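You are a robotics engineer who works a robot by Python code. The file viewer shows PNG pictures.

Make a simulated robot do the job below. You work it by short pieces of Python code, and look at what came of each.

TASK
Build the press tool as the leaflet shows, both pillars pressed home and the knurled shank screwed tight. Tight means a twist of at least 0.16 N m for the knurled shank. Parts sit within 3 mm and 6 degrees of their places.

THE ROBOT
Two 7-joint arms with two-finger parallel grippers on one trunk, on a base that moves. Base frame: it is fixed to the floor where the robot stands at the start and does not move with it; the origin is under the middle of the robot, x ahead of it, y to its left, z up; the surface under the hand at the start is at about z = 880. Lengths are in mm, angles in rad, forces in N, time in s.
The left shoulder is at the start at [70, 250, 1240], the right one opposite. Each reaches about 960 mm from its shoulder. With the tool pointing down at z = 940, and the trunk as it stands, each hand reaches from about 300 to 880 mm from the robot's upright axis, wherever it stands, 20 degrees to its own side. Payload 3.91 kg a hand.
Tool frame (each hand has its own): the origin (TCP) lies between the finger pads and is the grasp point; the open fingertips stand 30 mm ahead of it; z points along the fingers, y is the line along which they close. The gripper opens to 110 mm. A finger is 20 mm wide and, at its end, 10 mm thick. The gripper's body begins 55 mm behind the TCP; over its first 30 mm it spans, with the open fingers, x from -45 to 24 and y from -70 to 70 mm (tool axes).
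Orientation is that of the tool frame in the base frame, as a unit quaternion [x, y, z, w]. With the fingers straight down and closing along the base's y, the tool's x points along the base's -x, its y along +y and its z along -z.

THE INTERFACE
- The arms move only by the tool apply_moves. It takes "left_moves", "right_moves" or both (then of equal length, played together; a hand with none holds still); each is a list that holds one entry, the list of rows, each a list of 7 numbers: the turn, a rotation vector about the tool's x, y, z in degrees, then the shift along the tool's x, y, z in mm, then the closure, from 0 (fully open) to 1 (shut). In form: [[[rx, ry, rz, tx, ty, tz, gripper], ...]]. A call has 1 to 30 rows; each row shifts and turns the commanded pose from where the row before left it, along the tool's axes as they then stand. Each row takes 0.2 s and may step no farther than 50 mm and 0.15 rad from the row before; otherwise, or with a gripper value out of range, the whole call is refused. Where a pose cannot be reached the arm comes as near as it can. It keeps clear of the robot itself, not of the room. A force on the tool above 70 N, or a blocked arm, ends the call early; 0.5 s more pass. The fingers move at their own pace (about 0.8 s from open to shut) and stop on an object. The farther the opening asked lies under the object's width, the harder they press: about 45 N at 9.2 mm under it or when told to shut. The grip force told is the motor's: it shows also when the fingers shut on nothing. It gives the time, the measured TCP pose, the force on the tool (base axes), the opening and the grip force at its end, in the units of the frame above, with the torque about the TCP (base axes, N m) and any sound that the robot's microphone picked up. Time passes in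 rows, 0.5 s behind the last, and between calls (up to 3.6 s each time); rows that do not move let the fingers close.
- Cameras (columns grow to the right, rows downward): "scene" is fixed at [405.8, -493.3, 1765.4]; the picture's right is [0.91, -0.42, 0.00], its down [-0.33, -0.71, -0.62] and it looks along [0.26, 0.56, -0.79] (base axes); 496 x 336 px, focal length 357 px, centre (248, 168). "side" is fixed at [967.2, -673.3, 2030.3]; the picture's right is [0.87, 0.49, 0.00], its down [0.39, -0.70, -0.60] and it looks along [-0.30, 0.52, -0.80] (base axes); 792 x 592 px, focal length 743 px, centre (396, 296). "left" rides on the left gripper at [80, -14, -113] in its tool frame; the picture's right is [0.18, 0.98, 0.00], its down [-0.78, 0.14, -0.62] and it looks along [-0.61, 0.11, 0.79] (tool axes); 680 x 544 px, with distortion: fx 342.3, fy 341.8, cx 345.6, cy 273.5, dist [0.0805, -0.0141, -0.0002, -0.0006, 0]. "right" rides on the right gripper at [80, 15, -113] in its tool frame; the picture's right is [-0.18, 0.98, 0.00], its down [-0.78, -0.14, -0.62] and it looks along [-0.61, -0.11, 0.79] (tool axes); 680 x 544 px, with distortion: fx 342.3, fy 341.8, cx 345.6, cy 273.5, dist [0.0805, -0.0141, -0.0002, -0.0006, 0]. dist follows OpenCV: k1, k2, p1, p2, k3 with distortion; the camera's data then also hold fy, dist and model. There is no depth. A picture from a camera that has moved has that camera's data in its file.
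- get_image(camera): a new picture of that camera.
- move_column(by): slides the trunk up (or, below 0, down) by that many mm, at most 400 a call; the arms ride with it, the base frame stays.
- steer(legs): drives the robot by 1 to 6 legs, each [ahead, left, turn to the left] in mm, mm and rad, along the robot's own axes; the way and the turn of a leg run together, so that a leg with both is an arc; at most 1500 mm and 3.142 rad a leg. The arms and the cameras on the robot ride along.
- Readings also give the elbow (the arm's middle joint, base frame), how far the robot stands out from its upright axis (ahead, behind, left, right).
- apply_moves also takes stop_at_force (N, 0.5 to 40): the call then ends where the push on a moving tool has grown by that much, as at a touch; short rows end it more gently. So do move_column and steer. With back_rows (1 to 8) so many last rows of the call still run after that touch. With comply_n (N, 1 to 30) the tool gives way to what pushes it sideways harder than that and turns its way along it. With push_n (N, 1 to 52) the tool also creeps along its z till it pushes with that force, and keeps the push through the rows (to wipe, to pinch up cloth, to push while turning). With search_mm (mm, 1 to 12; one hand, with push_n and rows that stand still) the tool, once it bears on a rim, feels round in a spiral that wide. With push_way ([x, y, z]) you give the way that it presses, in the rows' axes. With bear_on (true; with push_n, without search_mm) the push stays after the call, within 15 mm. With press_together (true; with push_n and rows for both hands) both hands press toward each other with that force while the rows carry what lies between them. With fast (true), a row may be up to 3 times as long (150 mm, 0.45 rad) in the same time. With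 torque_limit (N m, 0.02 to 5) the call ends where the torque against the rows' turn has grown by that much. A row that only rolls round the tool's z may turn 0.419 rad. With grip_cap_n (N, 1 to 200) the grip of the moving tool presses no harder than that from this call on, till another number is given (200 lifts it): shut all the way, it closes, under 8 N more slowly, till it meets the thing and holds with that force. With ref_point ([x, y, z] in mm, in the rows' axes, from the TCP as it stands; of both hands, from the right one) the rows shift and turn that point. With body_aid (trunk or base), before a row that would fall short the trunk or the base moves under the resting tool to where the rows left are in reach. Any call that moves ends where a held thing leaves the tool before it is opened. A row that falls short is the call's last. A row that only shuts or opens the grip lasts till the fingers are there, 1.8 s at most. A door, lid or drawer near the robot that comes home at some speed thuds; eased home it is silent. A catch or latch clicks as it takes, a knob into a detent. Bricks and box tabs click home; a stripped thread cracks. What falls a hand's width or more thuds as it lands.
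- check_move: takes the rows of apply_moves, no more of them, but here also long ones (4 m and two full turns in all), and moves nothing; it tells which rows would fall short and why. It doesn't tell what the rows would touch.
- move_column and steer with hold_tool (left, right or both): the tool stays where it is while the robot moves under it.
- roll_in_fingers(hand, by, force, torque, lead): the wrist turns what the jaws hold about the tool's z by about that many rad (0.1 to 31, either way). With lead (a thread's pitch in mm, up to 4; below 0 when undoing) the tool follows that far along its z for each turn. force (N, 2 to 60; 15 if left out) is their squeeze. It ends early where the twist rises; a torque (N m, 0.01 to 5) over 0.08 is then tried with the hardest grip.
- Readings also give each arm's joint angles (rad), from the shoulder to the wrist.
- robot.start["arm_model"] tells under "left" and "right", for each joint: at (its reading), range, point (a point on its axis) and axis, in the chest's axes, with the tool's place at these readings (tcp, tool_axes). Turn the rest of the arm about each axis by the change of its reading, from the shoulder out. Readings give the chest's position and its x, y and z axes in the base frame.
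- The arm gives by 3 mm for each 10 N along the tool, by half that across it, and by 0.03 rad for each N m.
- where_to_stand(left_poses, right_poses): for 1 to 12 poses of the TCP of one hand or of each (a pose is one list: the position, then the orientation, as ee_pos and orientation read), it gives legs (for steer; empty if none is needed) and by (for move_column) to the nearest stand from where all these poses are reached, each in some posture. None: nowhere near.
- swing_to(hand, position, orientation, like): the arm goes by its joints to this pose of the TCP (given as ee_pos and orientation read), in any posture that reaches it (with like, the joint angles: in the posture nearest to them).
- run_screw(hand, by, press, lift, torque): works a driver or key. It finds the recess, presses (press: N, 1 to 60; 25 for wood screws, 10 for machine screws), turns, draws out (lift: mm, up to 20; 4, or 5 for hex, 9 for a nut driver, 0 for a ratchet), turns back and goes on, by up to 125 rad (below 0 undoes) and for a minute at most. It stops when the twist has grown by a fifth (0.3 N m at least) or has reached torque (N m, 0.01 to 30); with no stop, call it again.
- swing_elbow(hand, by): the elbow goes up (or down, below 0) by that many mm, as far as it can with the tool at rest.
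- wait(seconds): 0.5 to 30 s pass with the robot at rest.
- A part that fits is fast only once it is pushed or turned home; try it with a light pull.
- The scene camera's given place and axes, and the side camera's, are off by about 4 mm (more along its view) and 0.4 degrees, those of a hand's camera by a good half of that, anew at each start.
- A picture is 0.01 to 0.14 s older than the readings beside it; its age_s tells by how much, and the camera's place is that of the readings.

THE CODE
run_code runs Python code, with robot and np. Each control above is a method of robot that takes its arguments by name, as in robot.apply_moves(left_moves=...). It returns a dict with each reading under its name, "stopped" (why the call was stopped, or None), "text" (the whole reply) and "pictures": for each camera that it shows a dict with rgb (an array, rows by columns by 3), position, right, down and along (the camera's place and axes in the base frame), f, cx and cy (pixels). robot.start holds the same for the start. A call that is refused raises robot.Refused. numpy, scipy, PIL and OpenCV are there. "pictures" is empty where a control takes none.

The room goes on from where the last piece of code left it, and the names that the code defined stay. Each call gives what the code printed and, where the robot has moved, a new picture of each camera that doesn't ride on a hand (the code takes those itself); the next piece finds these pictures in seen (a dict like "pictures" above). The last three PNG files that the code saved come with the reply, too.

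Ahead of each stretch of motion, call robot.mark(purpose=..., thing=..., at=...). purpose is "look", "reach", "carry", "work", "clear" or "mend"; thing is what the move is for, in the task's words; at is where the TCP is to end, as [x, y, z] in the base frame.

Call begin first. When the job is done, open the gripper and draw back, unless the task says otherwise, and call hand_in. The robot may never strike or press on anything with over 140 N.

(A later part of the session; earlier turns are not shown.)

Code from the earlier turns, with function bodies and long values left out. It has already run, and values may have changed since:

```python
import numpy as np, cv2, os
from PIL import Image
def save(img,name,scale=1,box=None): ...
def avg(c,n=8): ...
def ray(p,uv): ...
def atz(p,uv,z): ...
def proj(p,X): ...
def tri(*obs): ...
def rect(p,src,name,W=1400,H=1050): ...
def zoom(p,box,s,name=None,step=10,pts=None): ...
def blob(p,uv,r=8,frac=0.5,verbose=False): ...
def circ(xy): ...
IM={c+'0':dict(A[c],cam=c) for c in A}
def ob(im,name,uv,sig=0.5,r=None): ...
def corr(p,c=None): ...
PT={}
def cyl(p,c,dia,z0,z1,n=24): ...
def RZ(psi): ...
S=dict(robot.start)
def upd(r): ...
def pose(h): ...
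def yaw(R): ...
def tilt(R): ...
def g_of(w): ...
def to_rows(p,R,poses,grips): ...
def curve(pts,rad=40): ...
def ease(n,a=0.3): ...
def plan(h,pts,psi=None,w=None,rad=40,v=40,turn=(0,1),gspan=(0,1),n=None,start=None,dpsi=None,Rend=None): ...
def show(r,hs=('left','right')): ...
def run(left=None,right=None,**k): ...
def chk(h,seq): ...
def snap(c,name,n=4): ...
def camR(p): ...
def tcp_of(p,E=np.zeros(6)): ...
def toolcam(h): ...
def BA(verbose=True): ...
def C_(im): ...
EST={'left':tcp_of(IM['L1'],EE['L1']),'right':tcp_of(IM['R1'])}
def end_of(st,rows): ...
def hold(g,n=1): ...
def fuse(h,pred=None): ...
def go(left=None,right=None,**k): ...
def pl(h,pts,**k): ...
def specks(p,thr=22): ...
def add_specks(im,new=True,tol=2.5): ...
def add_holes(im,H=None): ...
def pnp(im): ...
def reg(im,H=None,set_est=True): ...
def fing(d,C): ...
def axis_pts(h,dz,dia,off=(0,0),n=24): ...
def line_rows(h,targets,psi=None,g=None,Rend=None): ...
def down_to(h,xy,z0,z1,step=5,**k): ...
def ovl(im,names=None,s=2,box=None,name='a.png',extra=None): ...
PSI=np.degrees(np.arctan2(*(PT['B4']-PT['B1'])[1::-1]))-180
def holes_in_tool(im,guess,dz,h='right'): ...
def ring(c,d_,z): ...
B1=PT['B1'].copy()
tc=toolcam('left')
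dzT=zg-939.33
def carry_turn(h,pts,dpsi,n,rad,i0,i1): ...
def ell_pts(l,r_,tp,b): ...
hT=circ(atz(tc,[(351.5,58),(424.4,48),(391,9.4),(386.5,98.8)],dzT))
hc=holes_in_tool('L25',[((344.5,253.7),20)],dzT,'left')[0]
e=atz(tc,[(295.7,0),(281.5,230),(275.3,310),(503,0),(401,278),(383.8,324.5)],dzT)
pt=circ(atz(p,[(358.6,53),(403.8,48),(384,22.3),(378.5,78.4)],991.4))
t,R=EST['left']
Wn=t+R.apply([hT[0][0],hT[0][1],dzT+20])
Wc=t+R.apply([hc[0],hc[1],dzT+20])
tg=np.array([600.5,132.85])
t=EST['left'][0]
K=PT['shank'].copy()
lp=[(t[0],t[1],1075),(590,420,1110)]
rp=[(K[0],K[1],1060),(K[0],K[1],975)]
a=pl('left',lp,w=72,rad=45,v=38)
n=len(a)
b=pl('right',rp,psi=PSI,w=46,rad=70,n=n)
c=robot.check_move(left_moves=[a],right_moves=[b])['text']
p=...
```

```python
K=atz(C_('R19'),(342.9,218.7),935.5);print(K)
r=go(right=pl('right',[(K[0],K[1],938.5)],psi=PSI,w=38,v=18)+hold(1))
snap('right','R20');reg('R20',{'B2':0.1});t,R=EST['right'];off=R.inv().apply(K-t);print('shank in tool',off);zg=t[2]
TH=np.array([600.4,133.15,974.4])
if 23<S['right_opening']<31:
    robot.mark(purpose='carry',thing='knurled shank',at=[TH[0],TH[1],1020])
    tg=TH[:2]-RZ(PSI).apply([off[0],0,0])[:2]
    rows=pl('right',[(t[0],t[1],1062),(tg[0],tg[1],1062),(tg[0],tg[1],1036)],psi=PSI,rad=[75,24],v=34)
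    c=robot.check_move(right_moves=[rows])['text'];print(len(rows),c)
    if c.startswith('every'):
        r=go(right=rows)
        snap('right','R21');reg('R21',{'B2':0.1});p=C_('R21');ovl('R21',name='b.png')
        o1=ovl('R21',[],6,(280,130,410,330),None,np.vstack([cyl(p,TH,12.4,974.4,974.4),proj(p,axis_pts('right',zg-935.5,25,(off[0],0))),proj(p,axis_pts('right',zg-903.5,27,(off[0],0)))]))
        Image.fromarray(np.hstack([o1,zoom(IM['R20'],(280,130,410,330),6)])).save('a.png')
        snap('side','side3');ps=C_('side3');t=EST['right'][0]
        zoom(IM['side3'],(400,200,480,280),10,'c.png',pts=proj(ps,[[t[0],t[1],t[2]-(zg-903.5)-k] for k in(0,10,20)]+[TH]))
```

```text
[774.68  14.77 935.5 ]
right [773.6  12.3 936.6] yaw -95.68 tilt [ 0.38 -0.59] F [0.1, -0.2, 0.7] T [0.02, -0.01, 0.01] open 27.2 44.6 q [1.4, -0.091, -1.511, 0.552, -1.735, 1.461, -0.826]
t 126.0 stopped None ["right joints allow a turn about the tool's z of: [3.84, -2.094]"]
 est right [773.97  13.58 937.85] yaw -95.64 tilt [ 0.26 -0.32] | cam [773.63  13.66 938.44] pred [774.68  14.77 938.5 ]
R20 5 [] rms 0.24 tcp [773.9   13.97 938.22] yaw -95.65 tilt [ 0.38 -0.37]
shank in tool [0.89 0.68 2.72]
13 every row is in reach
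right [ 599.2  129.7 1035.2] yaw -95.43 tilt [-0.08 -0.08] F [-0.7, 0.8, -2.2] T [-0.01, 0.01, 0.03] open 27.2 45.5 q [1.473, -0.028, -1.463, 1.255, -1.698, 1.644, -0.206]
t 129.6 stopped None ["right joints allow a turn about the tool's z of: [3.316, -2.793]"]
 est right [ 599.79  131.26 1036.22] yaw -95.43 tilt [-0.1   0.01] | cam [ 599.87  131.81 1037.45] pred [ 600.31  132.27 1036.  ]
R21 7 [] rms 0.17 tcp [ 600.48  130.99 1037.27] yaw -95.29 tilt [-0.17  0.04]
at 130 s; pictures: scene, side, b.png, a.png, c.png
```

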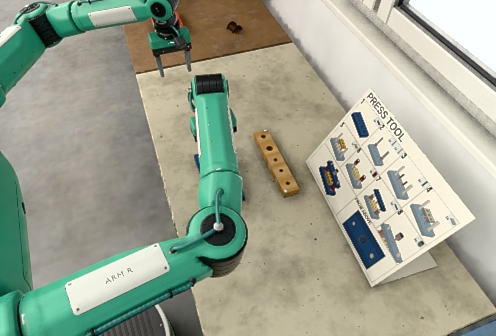

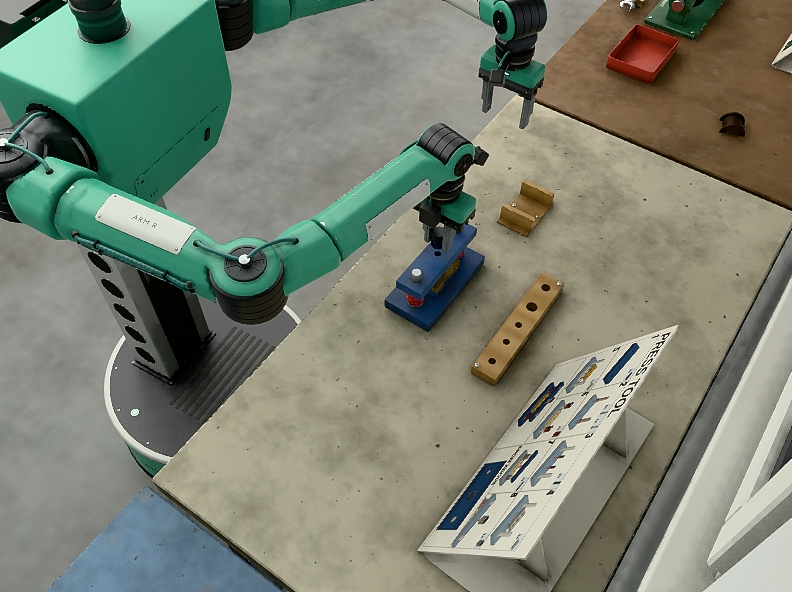

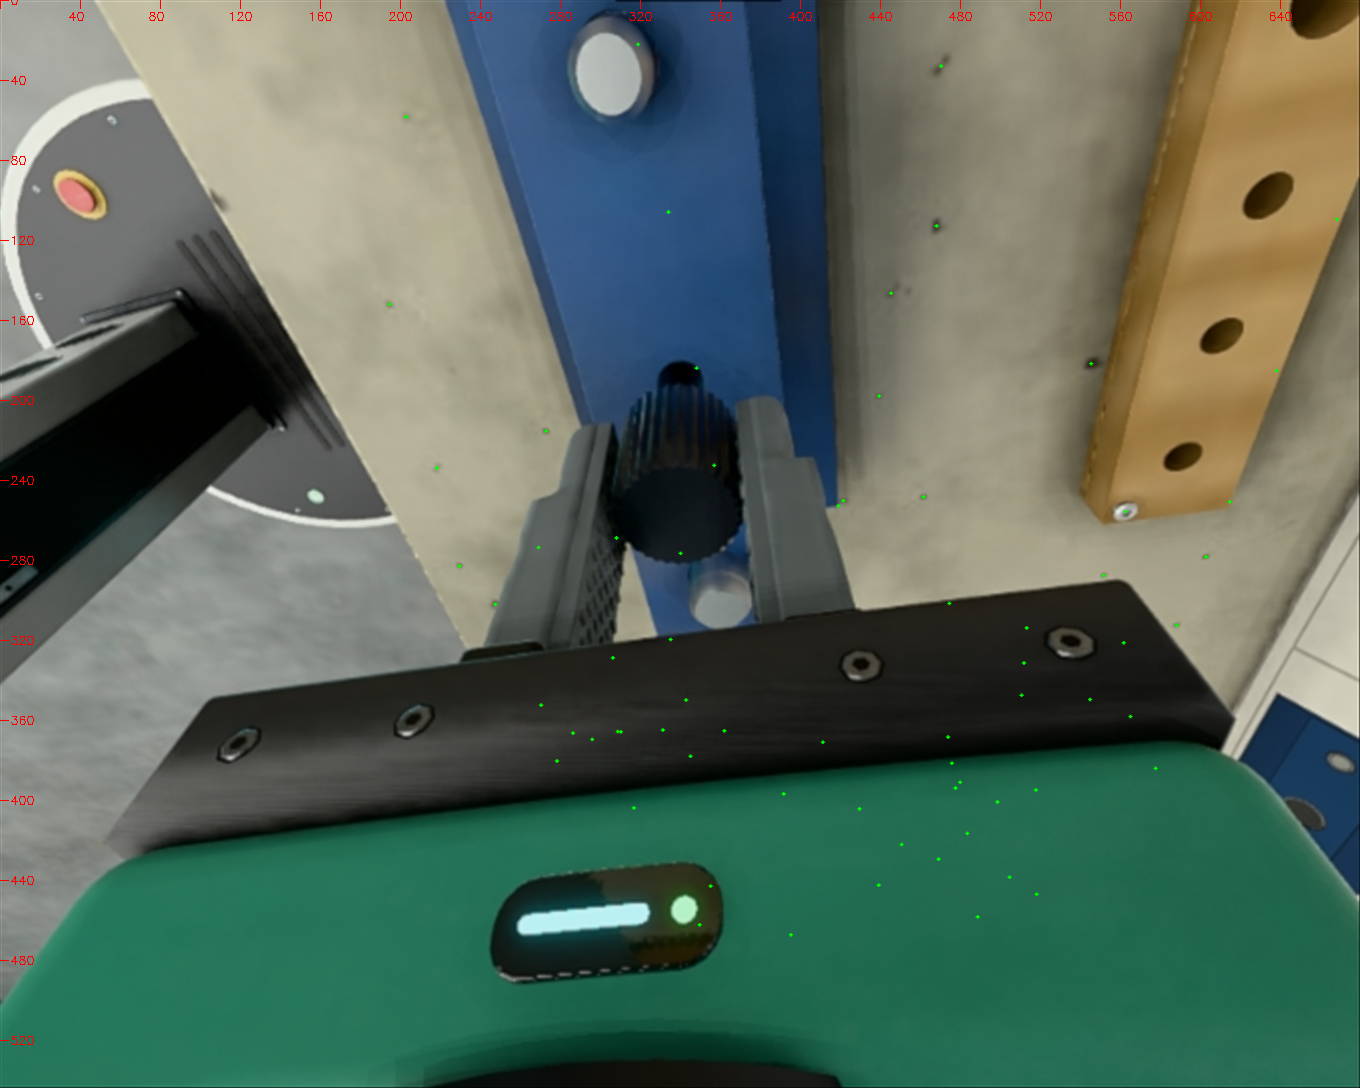

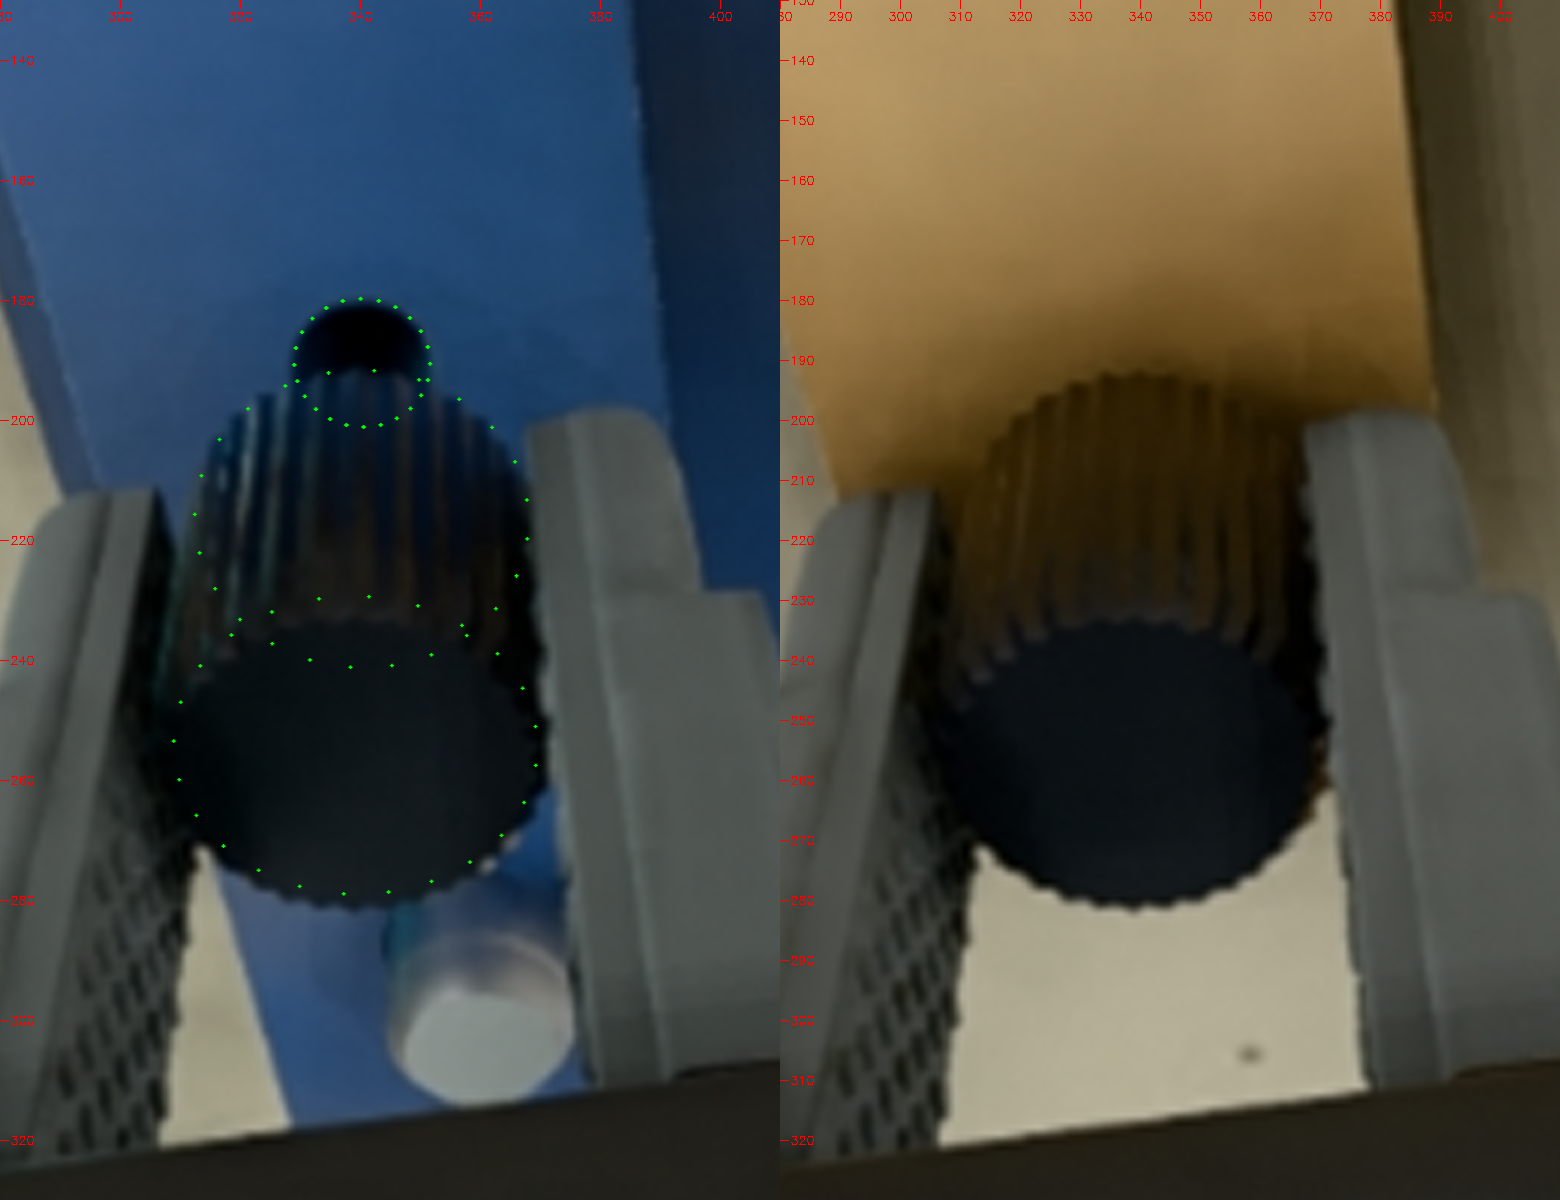

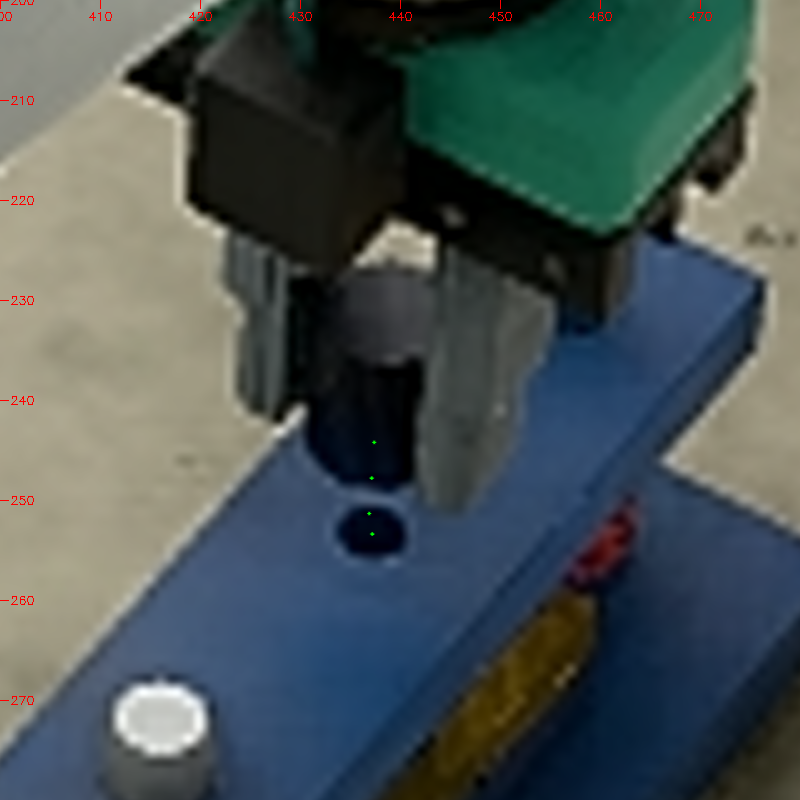

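```python
tg=np.array([600.45,132.4])
r=go(right=down_to('right',tg,1033,1009,step=4,psi=PSI),stop_at_force=6)
snap('right','R22');reg('R22',{'B2':0.1},set_est=False);p=C_('R22')
ovl('R22',[],6,(280,130,410,330),'a.png',cyl(p,TH,12.4,974.4,974.4))
snap('side','side3');zoom(IM['side3'],(400,200,480,280),10,'c.png');
```

```text
right [ 598.5  131.1 1014.6] yaw -95.43 tilt [-0.09 -0.24] F [0.0, -2.3, -0.9] T [-0.08, -0.07, 0.0] open 27.2 45.0 q [1.449, -0.031, -1.485, 1.248, -1.719, 1.616, -0.208]
t 131.7 stopped stopped in row 7 (right hand): the force on the tool changed by as much as was asked; the commanded pose now lies on the row's line, as far along as the tool got ["right joints allow a turn about the tool's z of: [3.316, -2.793]", "stopped in row 7 (right hand): the force on the tool changed by as much as was asked; the commanded pose now lies on the row's line, as far along as the tool got"]
 est right [ 599.54  131.61 1015.42] yaw -95.41 tilt [-0.09 -0.16] | cam [ 600.57  132.12 1016.24] pred None
R22 7 [] rms 0.13 tcp [ 600.69  131.83 1016.19] yaw -95.35 tilt [-0.07 -0.11]
at 132 s; pictures: scene, side, a.png, c.png
```

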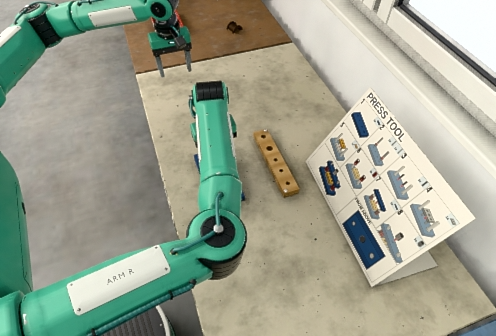

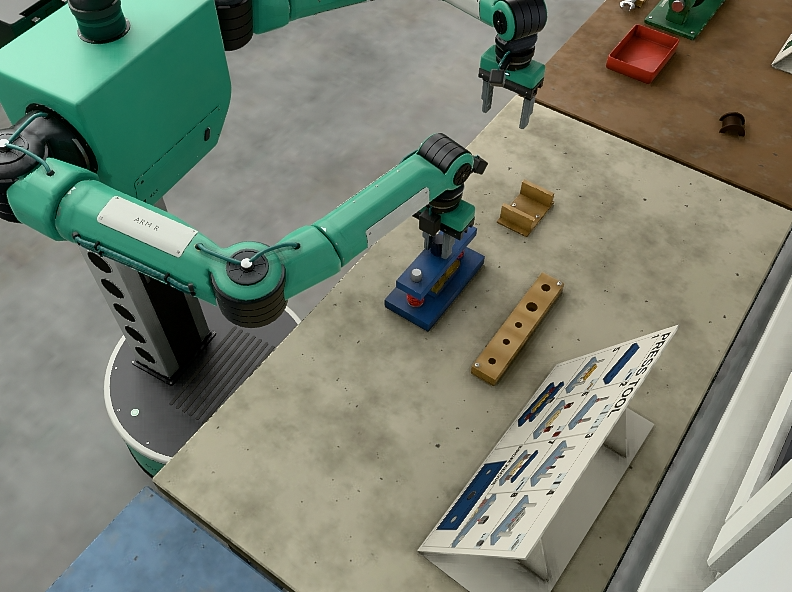

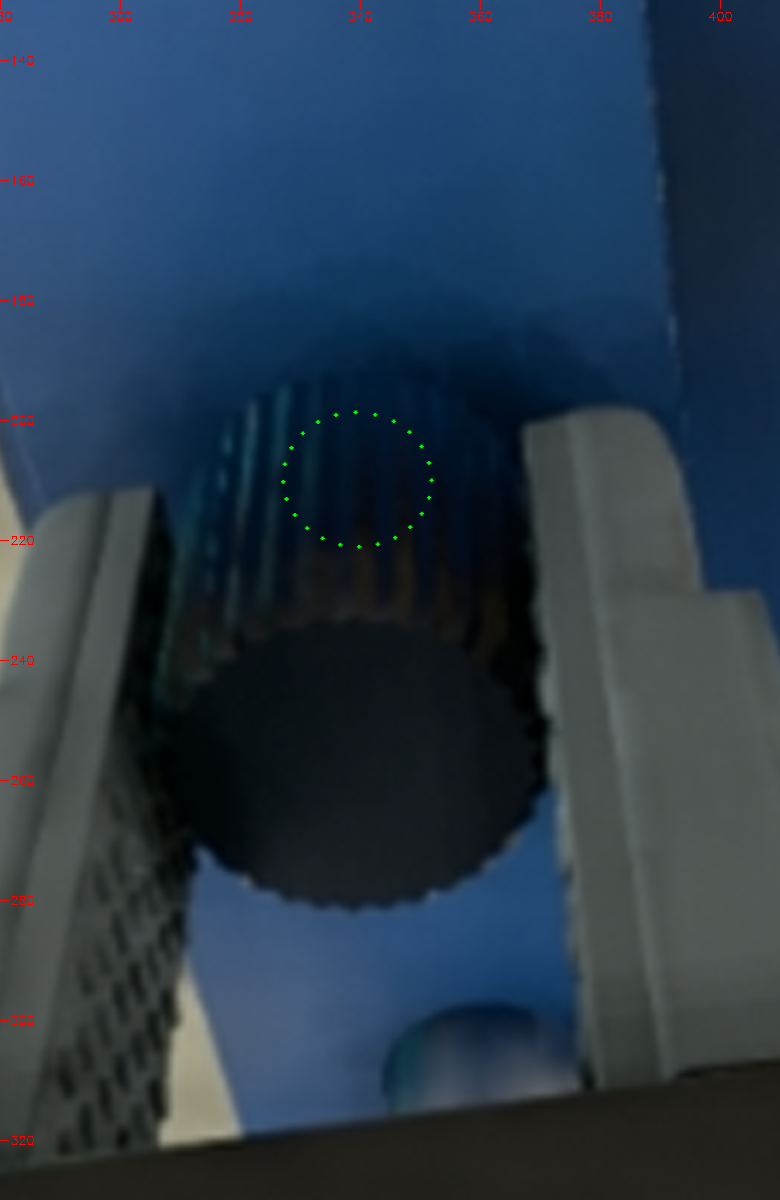

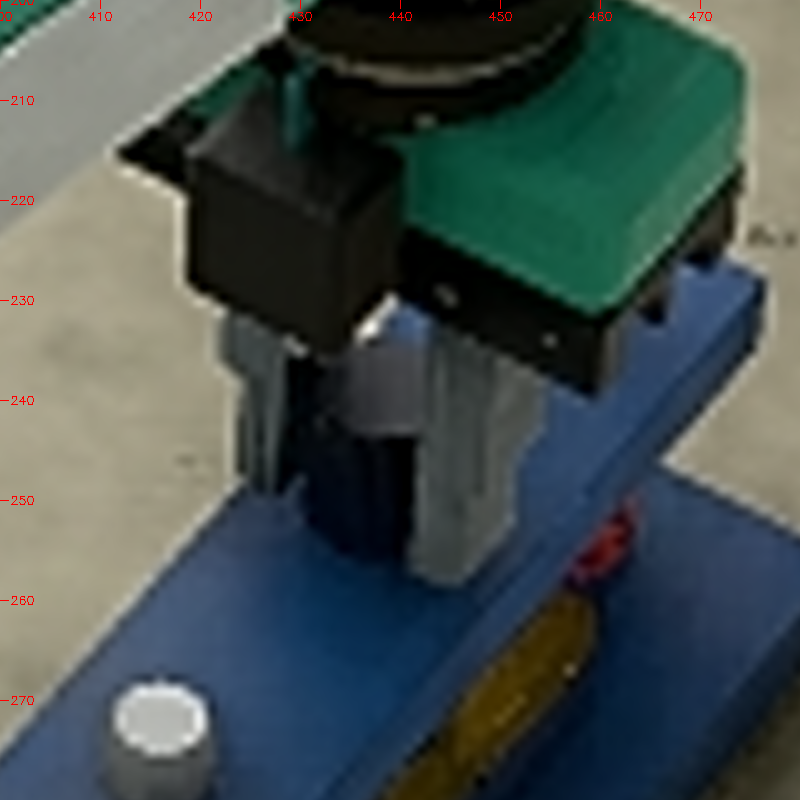

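```python
robot.mark(purpose='work',thing='knurled shank',at=[TH[0],TH[1],1009])
r=go(right=[[0,0,a_,0,0,0,1] for a_ in (10,18,22,22,22,16,10)],push_n=5,torque_limit=0.15)
snap('right','R23');reg('R23',{'B2':0.1},set_est=False);ovl('R23',name='a.png')
snap('side','side4');zoom(IM['side4'],(400,200,480,280),10,'c.png');
```

```text
right [ 599.8  133.1 1014.5] yaw 144.36 tilt [-0.25 -0.04] F [-2.8, 1.8, 2.4] T [0.01, -0.06, 0.08] open 27.2 44.4 q [1.391, -0.038, -1.405, 1.244, -1.794, 1.67, 1.88]
t 133.6 stopped None ["right joints allow a turn about the tool's z of: [1.222, -4.887]"]
 est right [ 600.01  133.59 1014.64] yaw 144.38 tilt [-0.22 -0.02] | cam [ 600.22  134.07 1014.78] pred None
R23 10 [] rms 0.14 tcp [ 599.65  133.91 1015.46] yaw 144.49 tilt [-0.21  0.02]
at 134 s; pictures: scene, side, a.png, c.png
```

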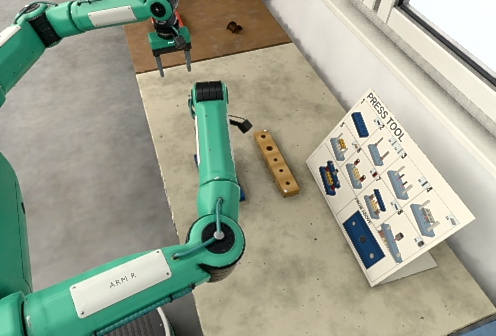

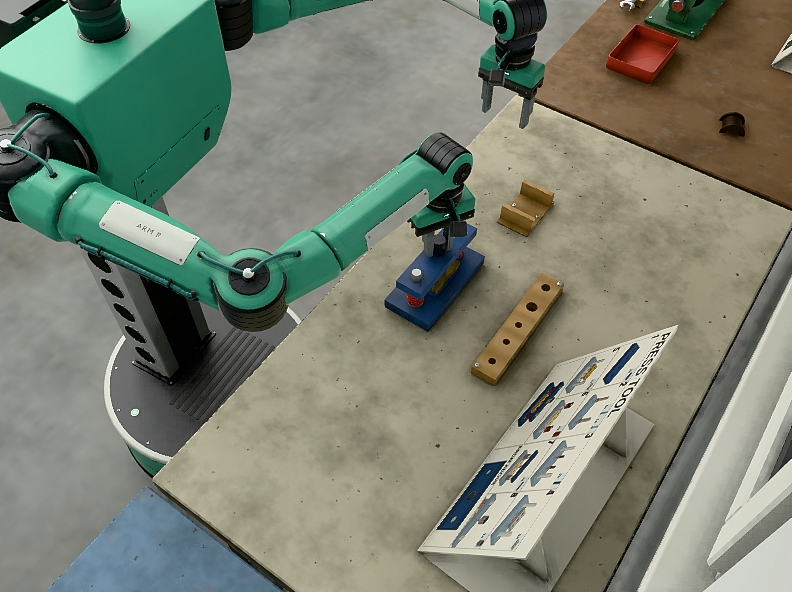

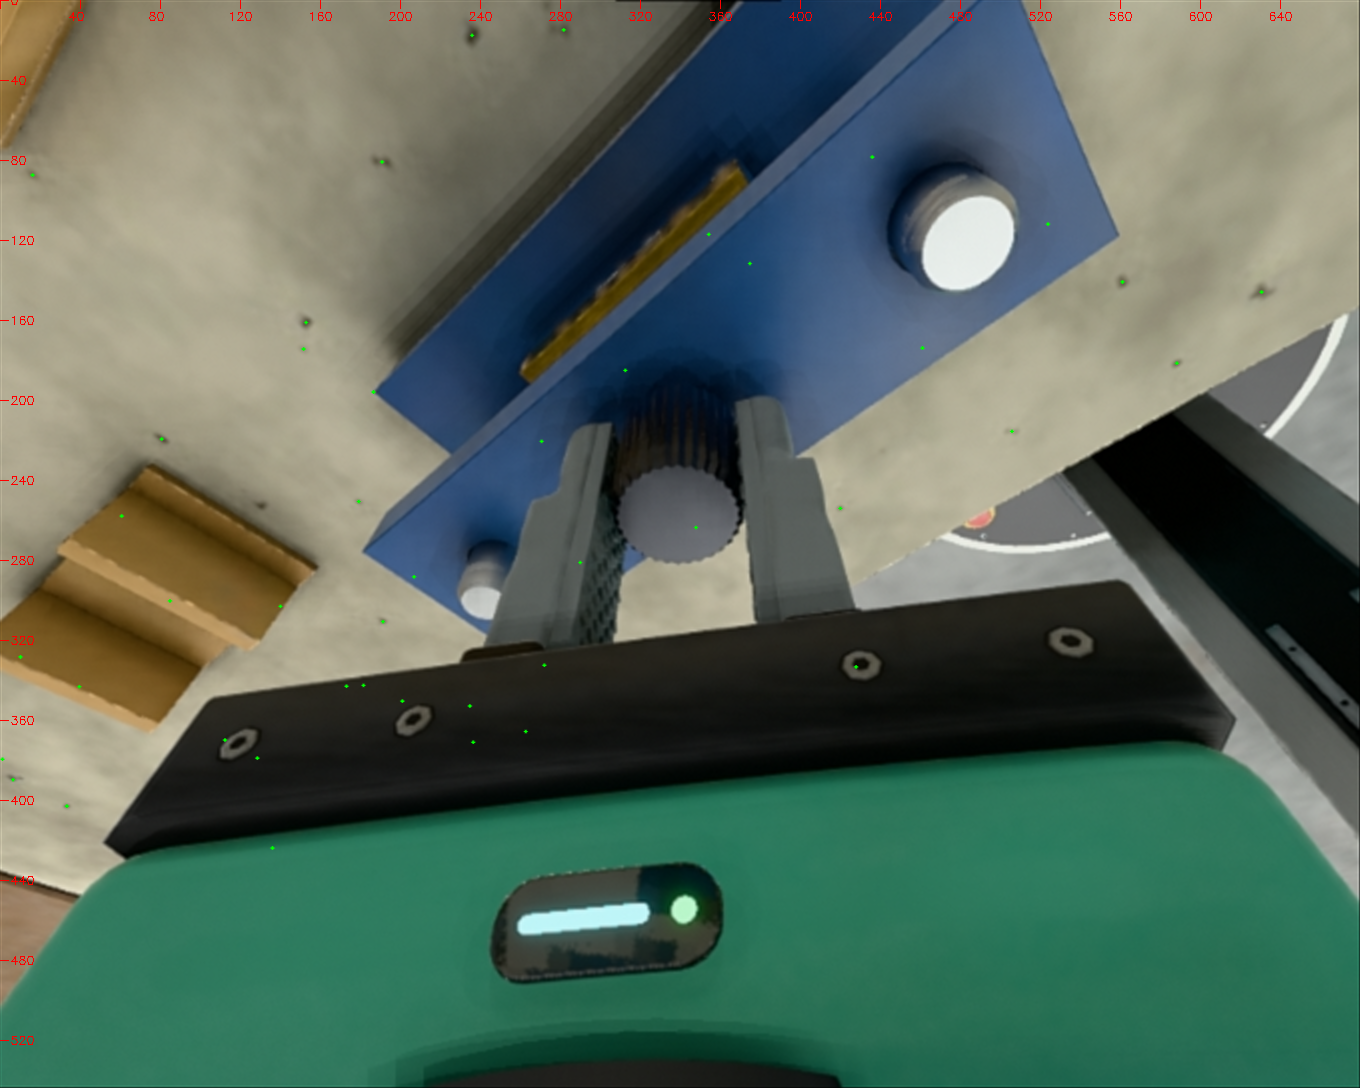

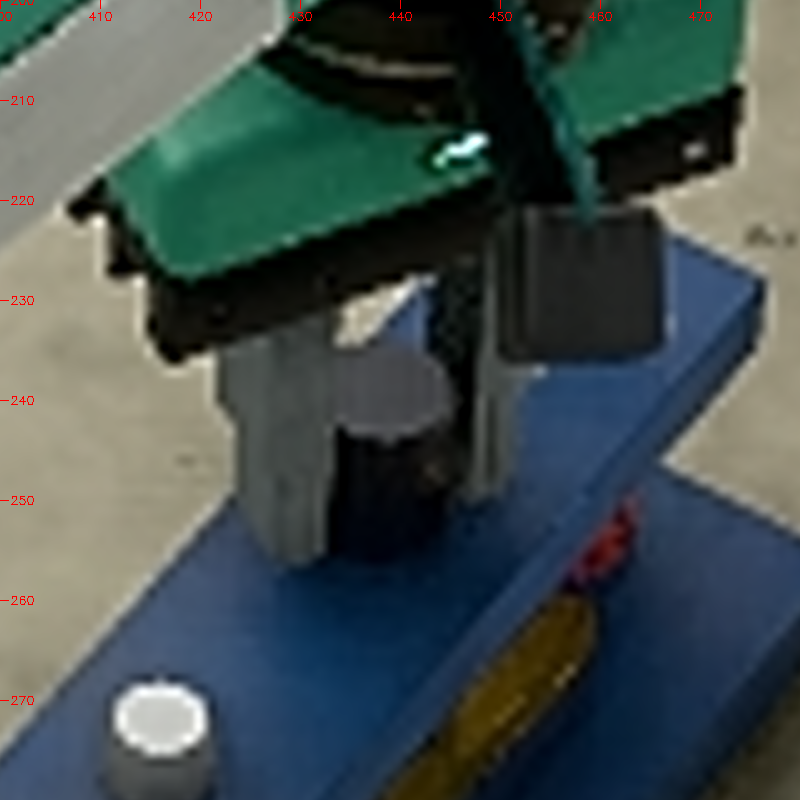

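```python
r=upd(robot.roll_in_fingers(hand='right',by=26,force=20,torque=0.25,lead=1.75))
print(r['text']);fuse('right')
snap('right','R24');reg('R24',{'B2':0.1},set_est=False);ovl('R24',[],name='a.png')
snap('side','side5');zoom(IM['side5'],(400,200,480,280),10,'c.png');
```

```text
t: 199.7
left_ee_pos: [590.4, 421.4, 1109.7]
left_orientation: [-0.671, 0.741, -0.002, 0.0]
left_ft_force: [-1.1, 0.4, 0.4]
left_mean force: [0.31, 0.04, -0.17]
left_torque: [0.04, -0.01, -0.03]
left_opening: 71.6
left_finger_force: 0.0
left_joint angles: [1.419, 1.087, -1.204, 1.679, 1.518, -1.803, 2.044]
left_elbow: [272.5, 595.2, 1217.9]
right_ee_pos: [599.9, 132.2, 1008.8]
right_orientation: [0.729, -0.684, -0.002, -0.003]
right_ft_force: [0.1, 0.1, 0.9]
right_mean force: [0.34, 0.27, 0.05]
right_torque: [0.01, -0.05, -0.01]
right_opening: 42.6
right_finger_force: 0.1
right_joint angles: [1.492, -0.026, -1.566, 1.251, -1.651, 1.545, 2.784]
right_elbow: [466.2, -220.3, 1207.5]
trunk travel left (down, up): [-676.0, 264.0]
robot x, y, heading: [-1.0, 2.5, 0.004]
stands out: [657.0, 290.0, 677.0, 309.0]
chest position: [5.9, 2.8, 1241.3]
chest axes: [[1.0, 0.0, -0.0042], [0.0, 1.0, -0.002], [0.0042, 0.002, 1.0]]
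fingers rolled: 19.722
strokes: 7
 est right [ 600.11  132.47 1009.15] yaw 93.61 tilt [0.02 0.34] | cam [ 600.32  132.73 1009.49] pred None
R24 6 [] rms 0.12 tcp [ 600.    132.82 1009.82] yaw 93.68 tilt [0.03 0.29]
at 200 s; pictures: scene, side, a.png, c.png
```

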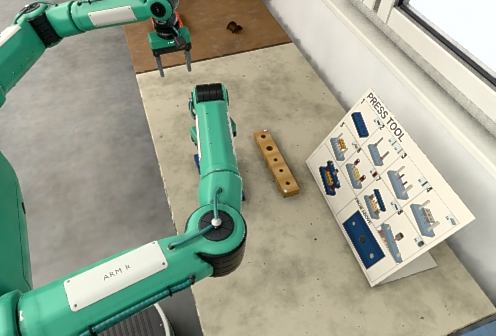

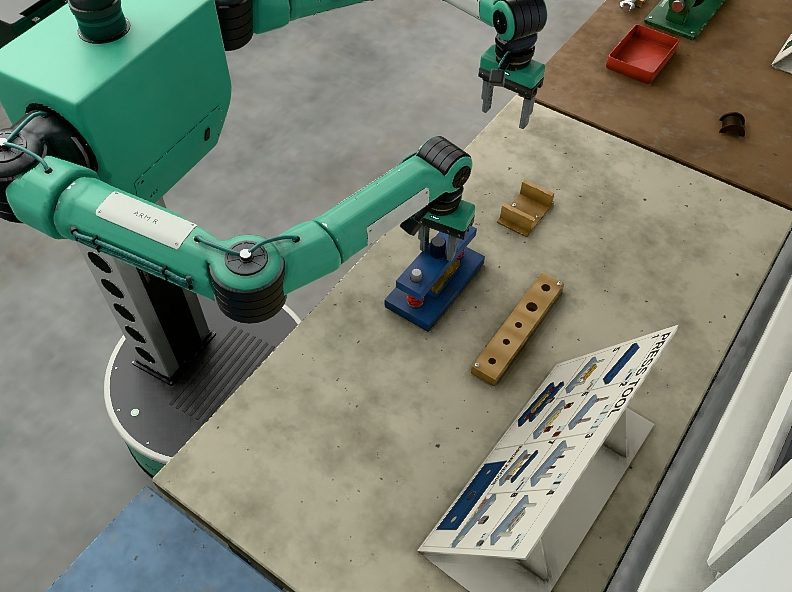

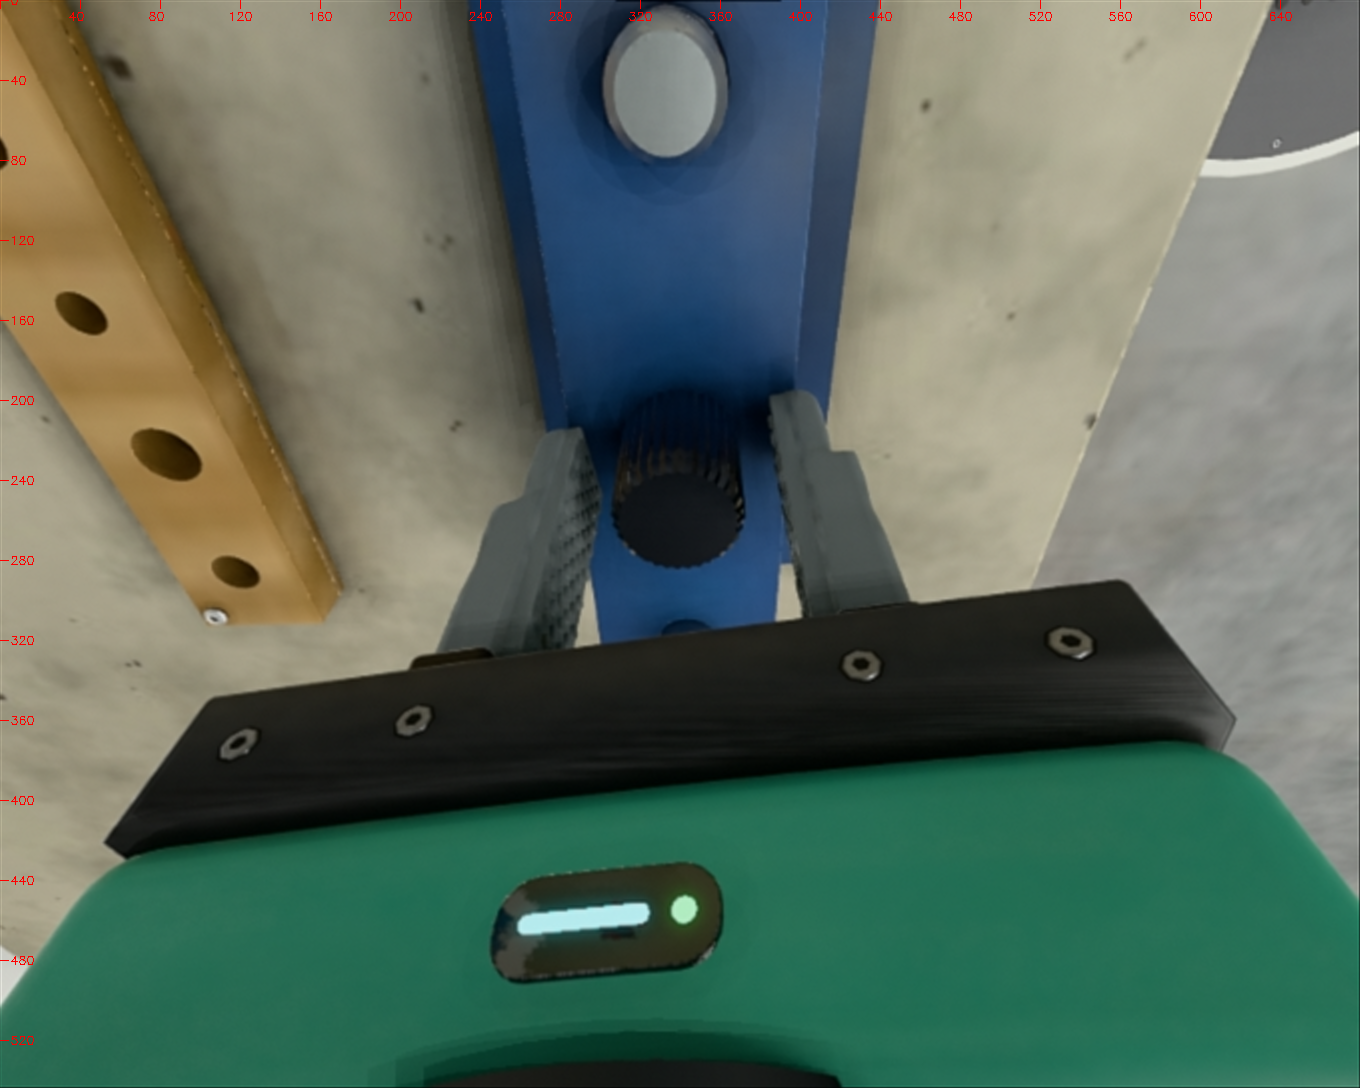

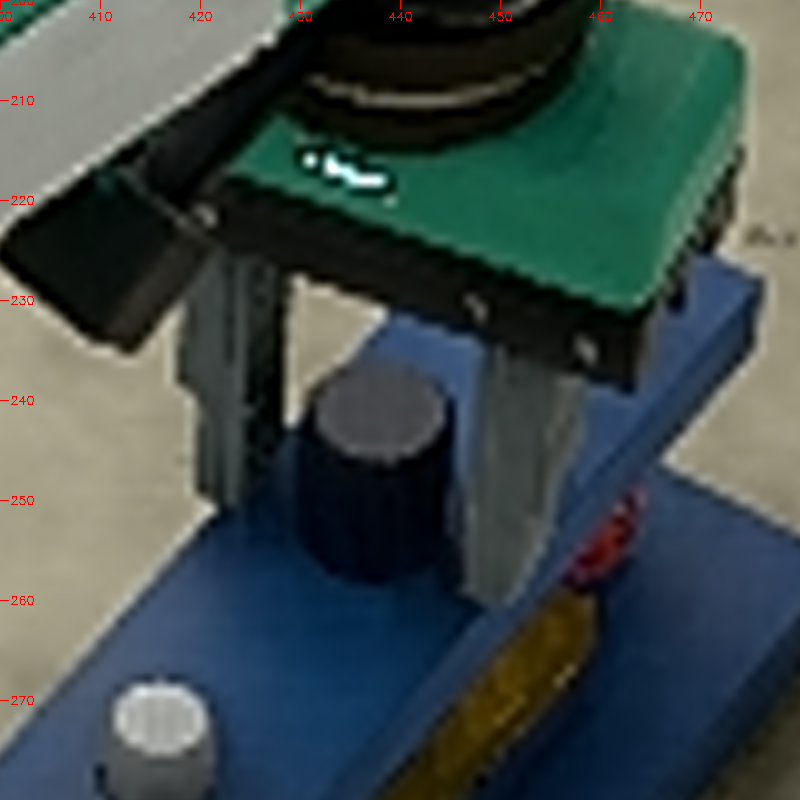

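```python
print(r['stopped'],[k for k in r if k not in robot.start])
def shank_top(im,uv): return atz(C_(im),uv,0)
p=C_('R24');ps=C_('side5')
print(tri((p,(339.3,260.3)),(ps,(438.1,241.0))))
print(tri((C_('R19'),(342.9,218.7)),(C_('side0'),(493.5,350.5)),(C_('left0'),(56.5,240))))
Image.fromarray(np.hstack([zoom(IM['R24'],(290,180,390,300),7),zoom(IM['R23'],(290,180,390,300),7)])).save('a.png')
```

```text
None ['left_mean force', 'right_mean force', 'fingers rolled', 'strokes']
(array([ 600.21,  133.62, 1008.41]), [array([-0.01,  0.32]), array([-0.04,  0.06])])
(array([774.21,  15.44, 935.65]), [array([-1.27, -0.77]), array([-0.17,  0.28]), array([-0.14,  0.71])])
at 200 s; pictures: a.png
```

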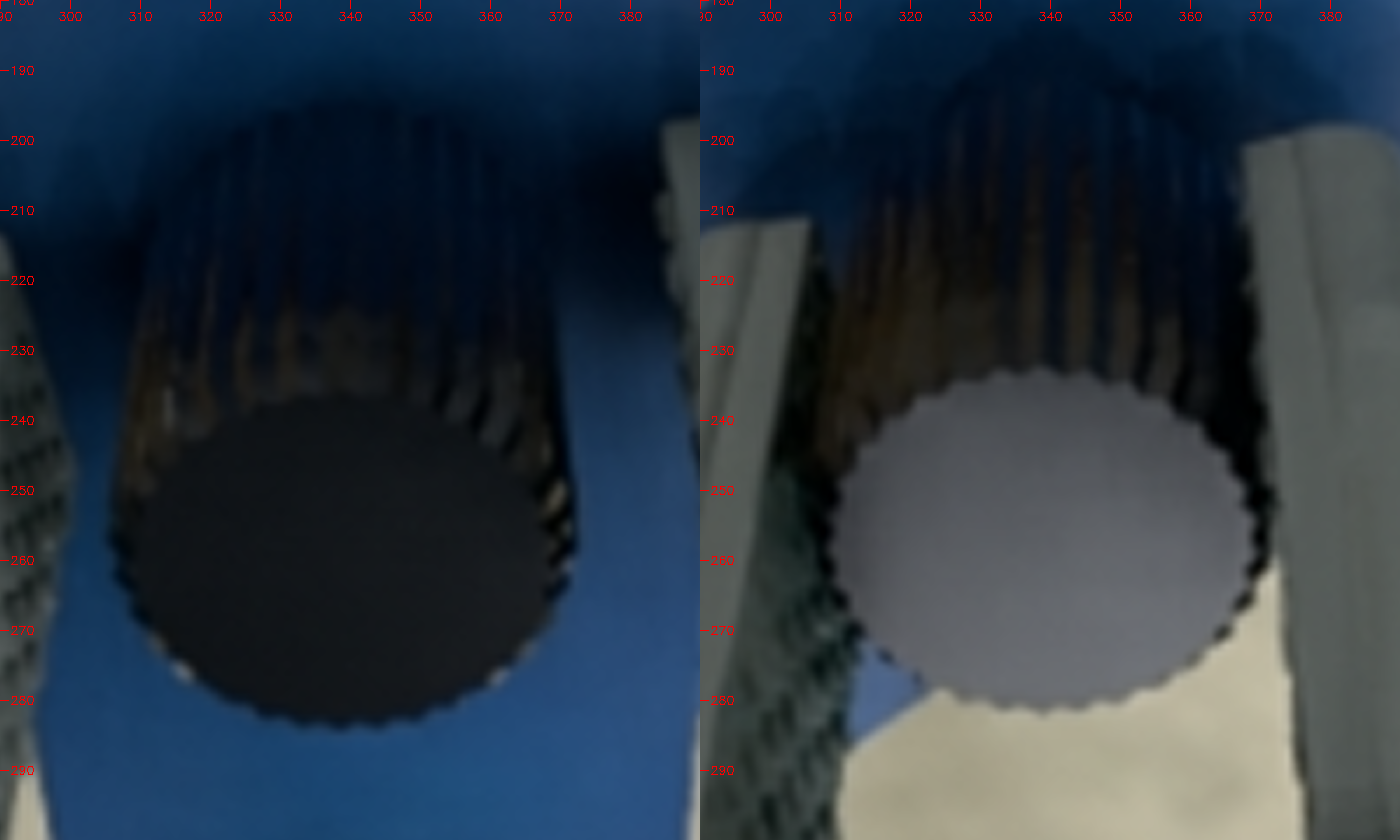

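```python
r=upd(robot.roll_in_fingers(hand='right',by=12,force=20,torque=0.25,lead=1.75))
print(r['stopped']);print(r['text']);fuse('right')
snap('right','R25');reg('R25',{'B2':0.1},set_est=False);ovl('R25',[],name='a.png')
snap('side','side6');zoom(IM['side6'],(400,200,480,280),10,'c.png');
```

```text
the twist at the wrist rose to the torque asked for
t: 229.8
left_ee_pos: [590.4, 421.4, 1109.7]
left_orientation: [-0.671, 0.741, -0.002, 0.0]
left_ft_force: [-0.5, -0.3, -0.2]
left_mean force: [-0.25, -0.17, 0.06]
left_torque: [-0.02, 0.0, 0.0]
left_opening: 71.6
left_finger_force: 0.0
left_joint angles: [1.419, 1.087, -1.204, 1.679, 1.518, -1.803, 2.044]
left_elbow: [272.5, 595.2, 1217.9]
right_ee_pos: [599.9, 132.9, 1007.8]
right_orientation: [0.802, 0.597, 0.001, -0.001]
right_ft_force: [-1.1, 0.2, -0.6]
right_mean force: [-0.32, -0.61, 0.23]
right_torque: [0.0, 0.02, -0.01]
right_opening: 43.2
right_finger_force: 0.0
right_joint angles: [1.524, -0.03, -1.616, 1.244, -1.602, 1.508, -0.002]
right_elbow: [471.4, -218.1, 1220.0]
trunk travel left (down, up): [-676.0, 264.0]
robot x, y, heading: [-1.0, 2.5, 0.004]
stands out: [661.0, 290.0, 677.0, 309.0]
chest position: [6.0, 3.0, 1241.3]
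chest axes: [[1.0, 0.0, -0.0042], [0.0, 1.0, -0.002], [0.0042, 0.002, 1.0]]
fingers rolled: 3.037
strokes: 4
stopped: the twist at the wrist rose to the torque asked for
 est right [ 600.09  133.71 1007.73] yaw -106.72 tilt [-0.01  0.23] | cam [ 600.27  134.52 1007.65] pred None
R25 7 [] rms 0.10 tcp [ 600.62  133.86 1008.45] yaw -106.72 tilt [-0.02  0.24]
at 230 s; pictures: scene, side, a.png, c.png
```

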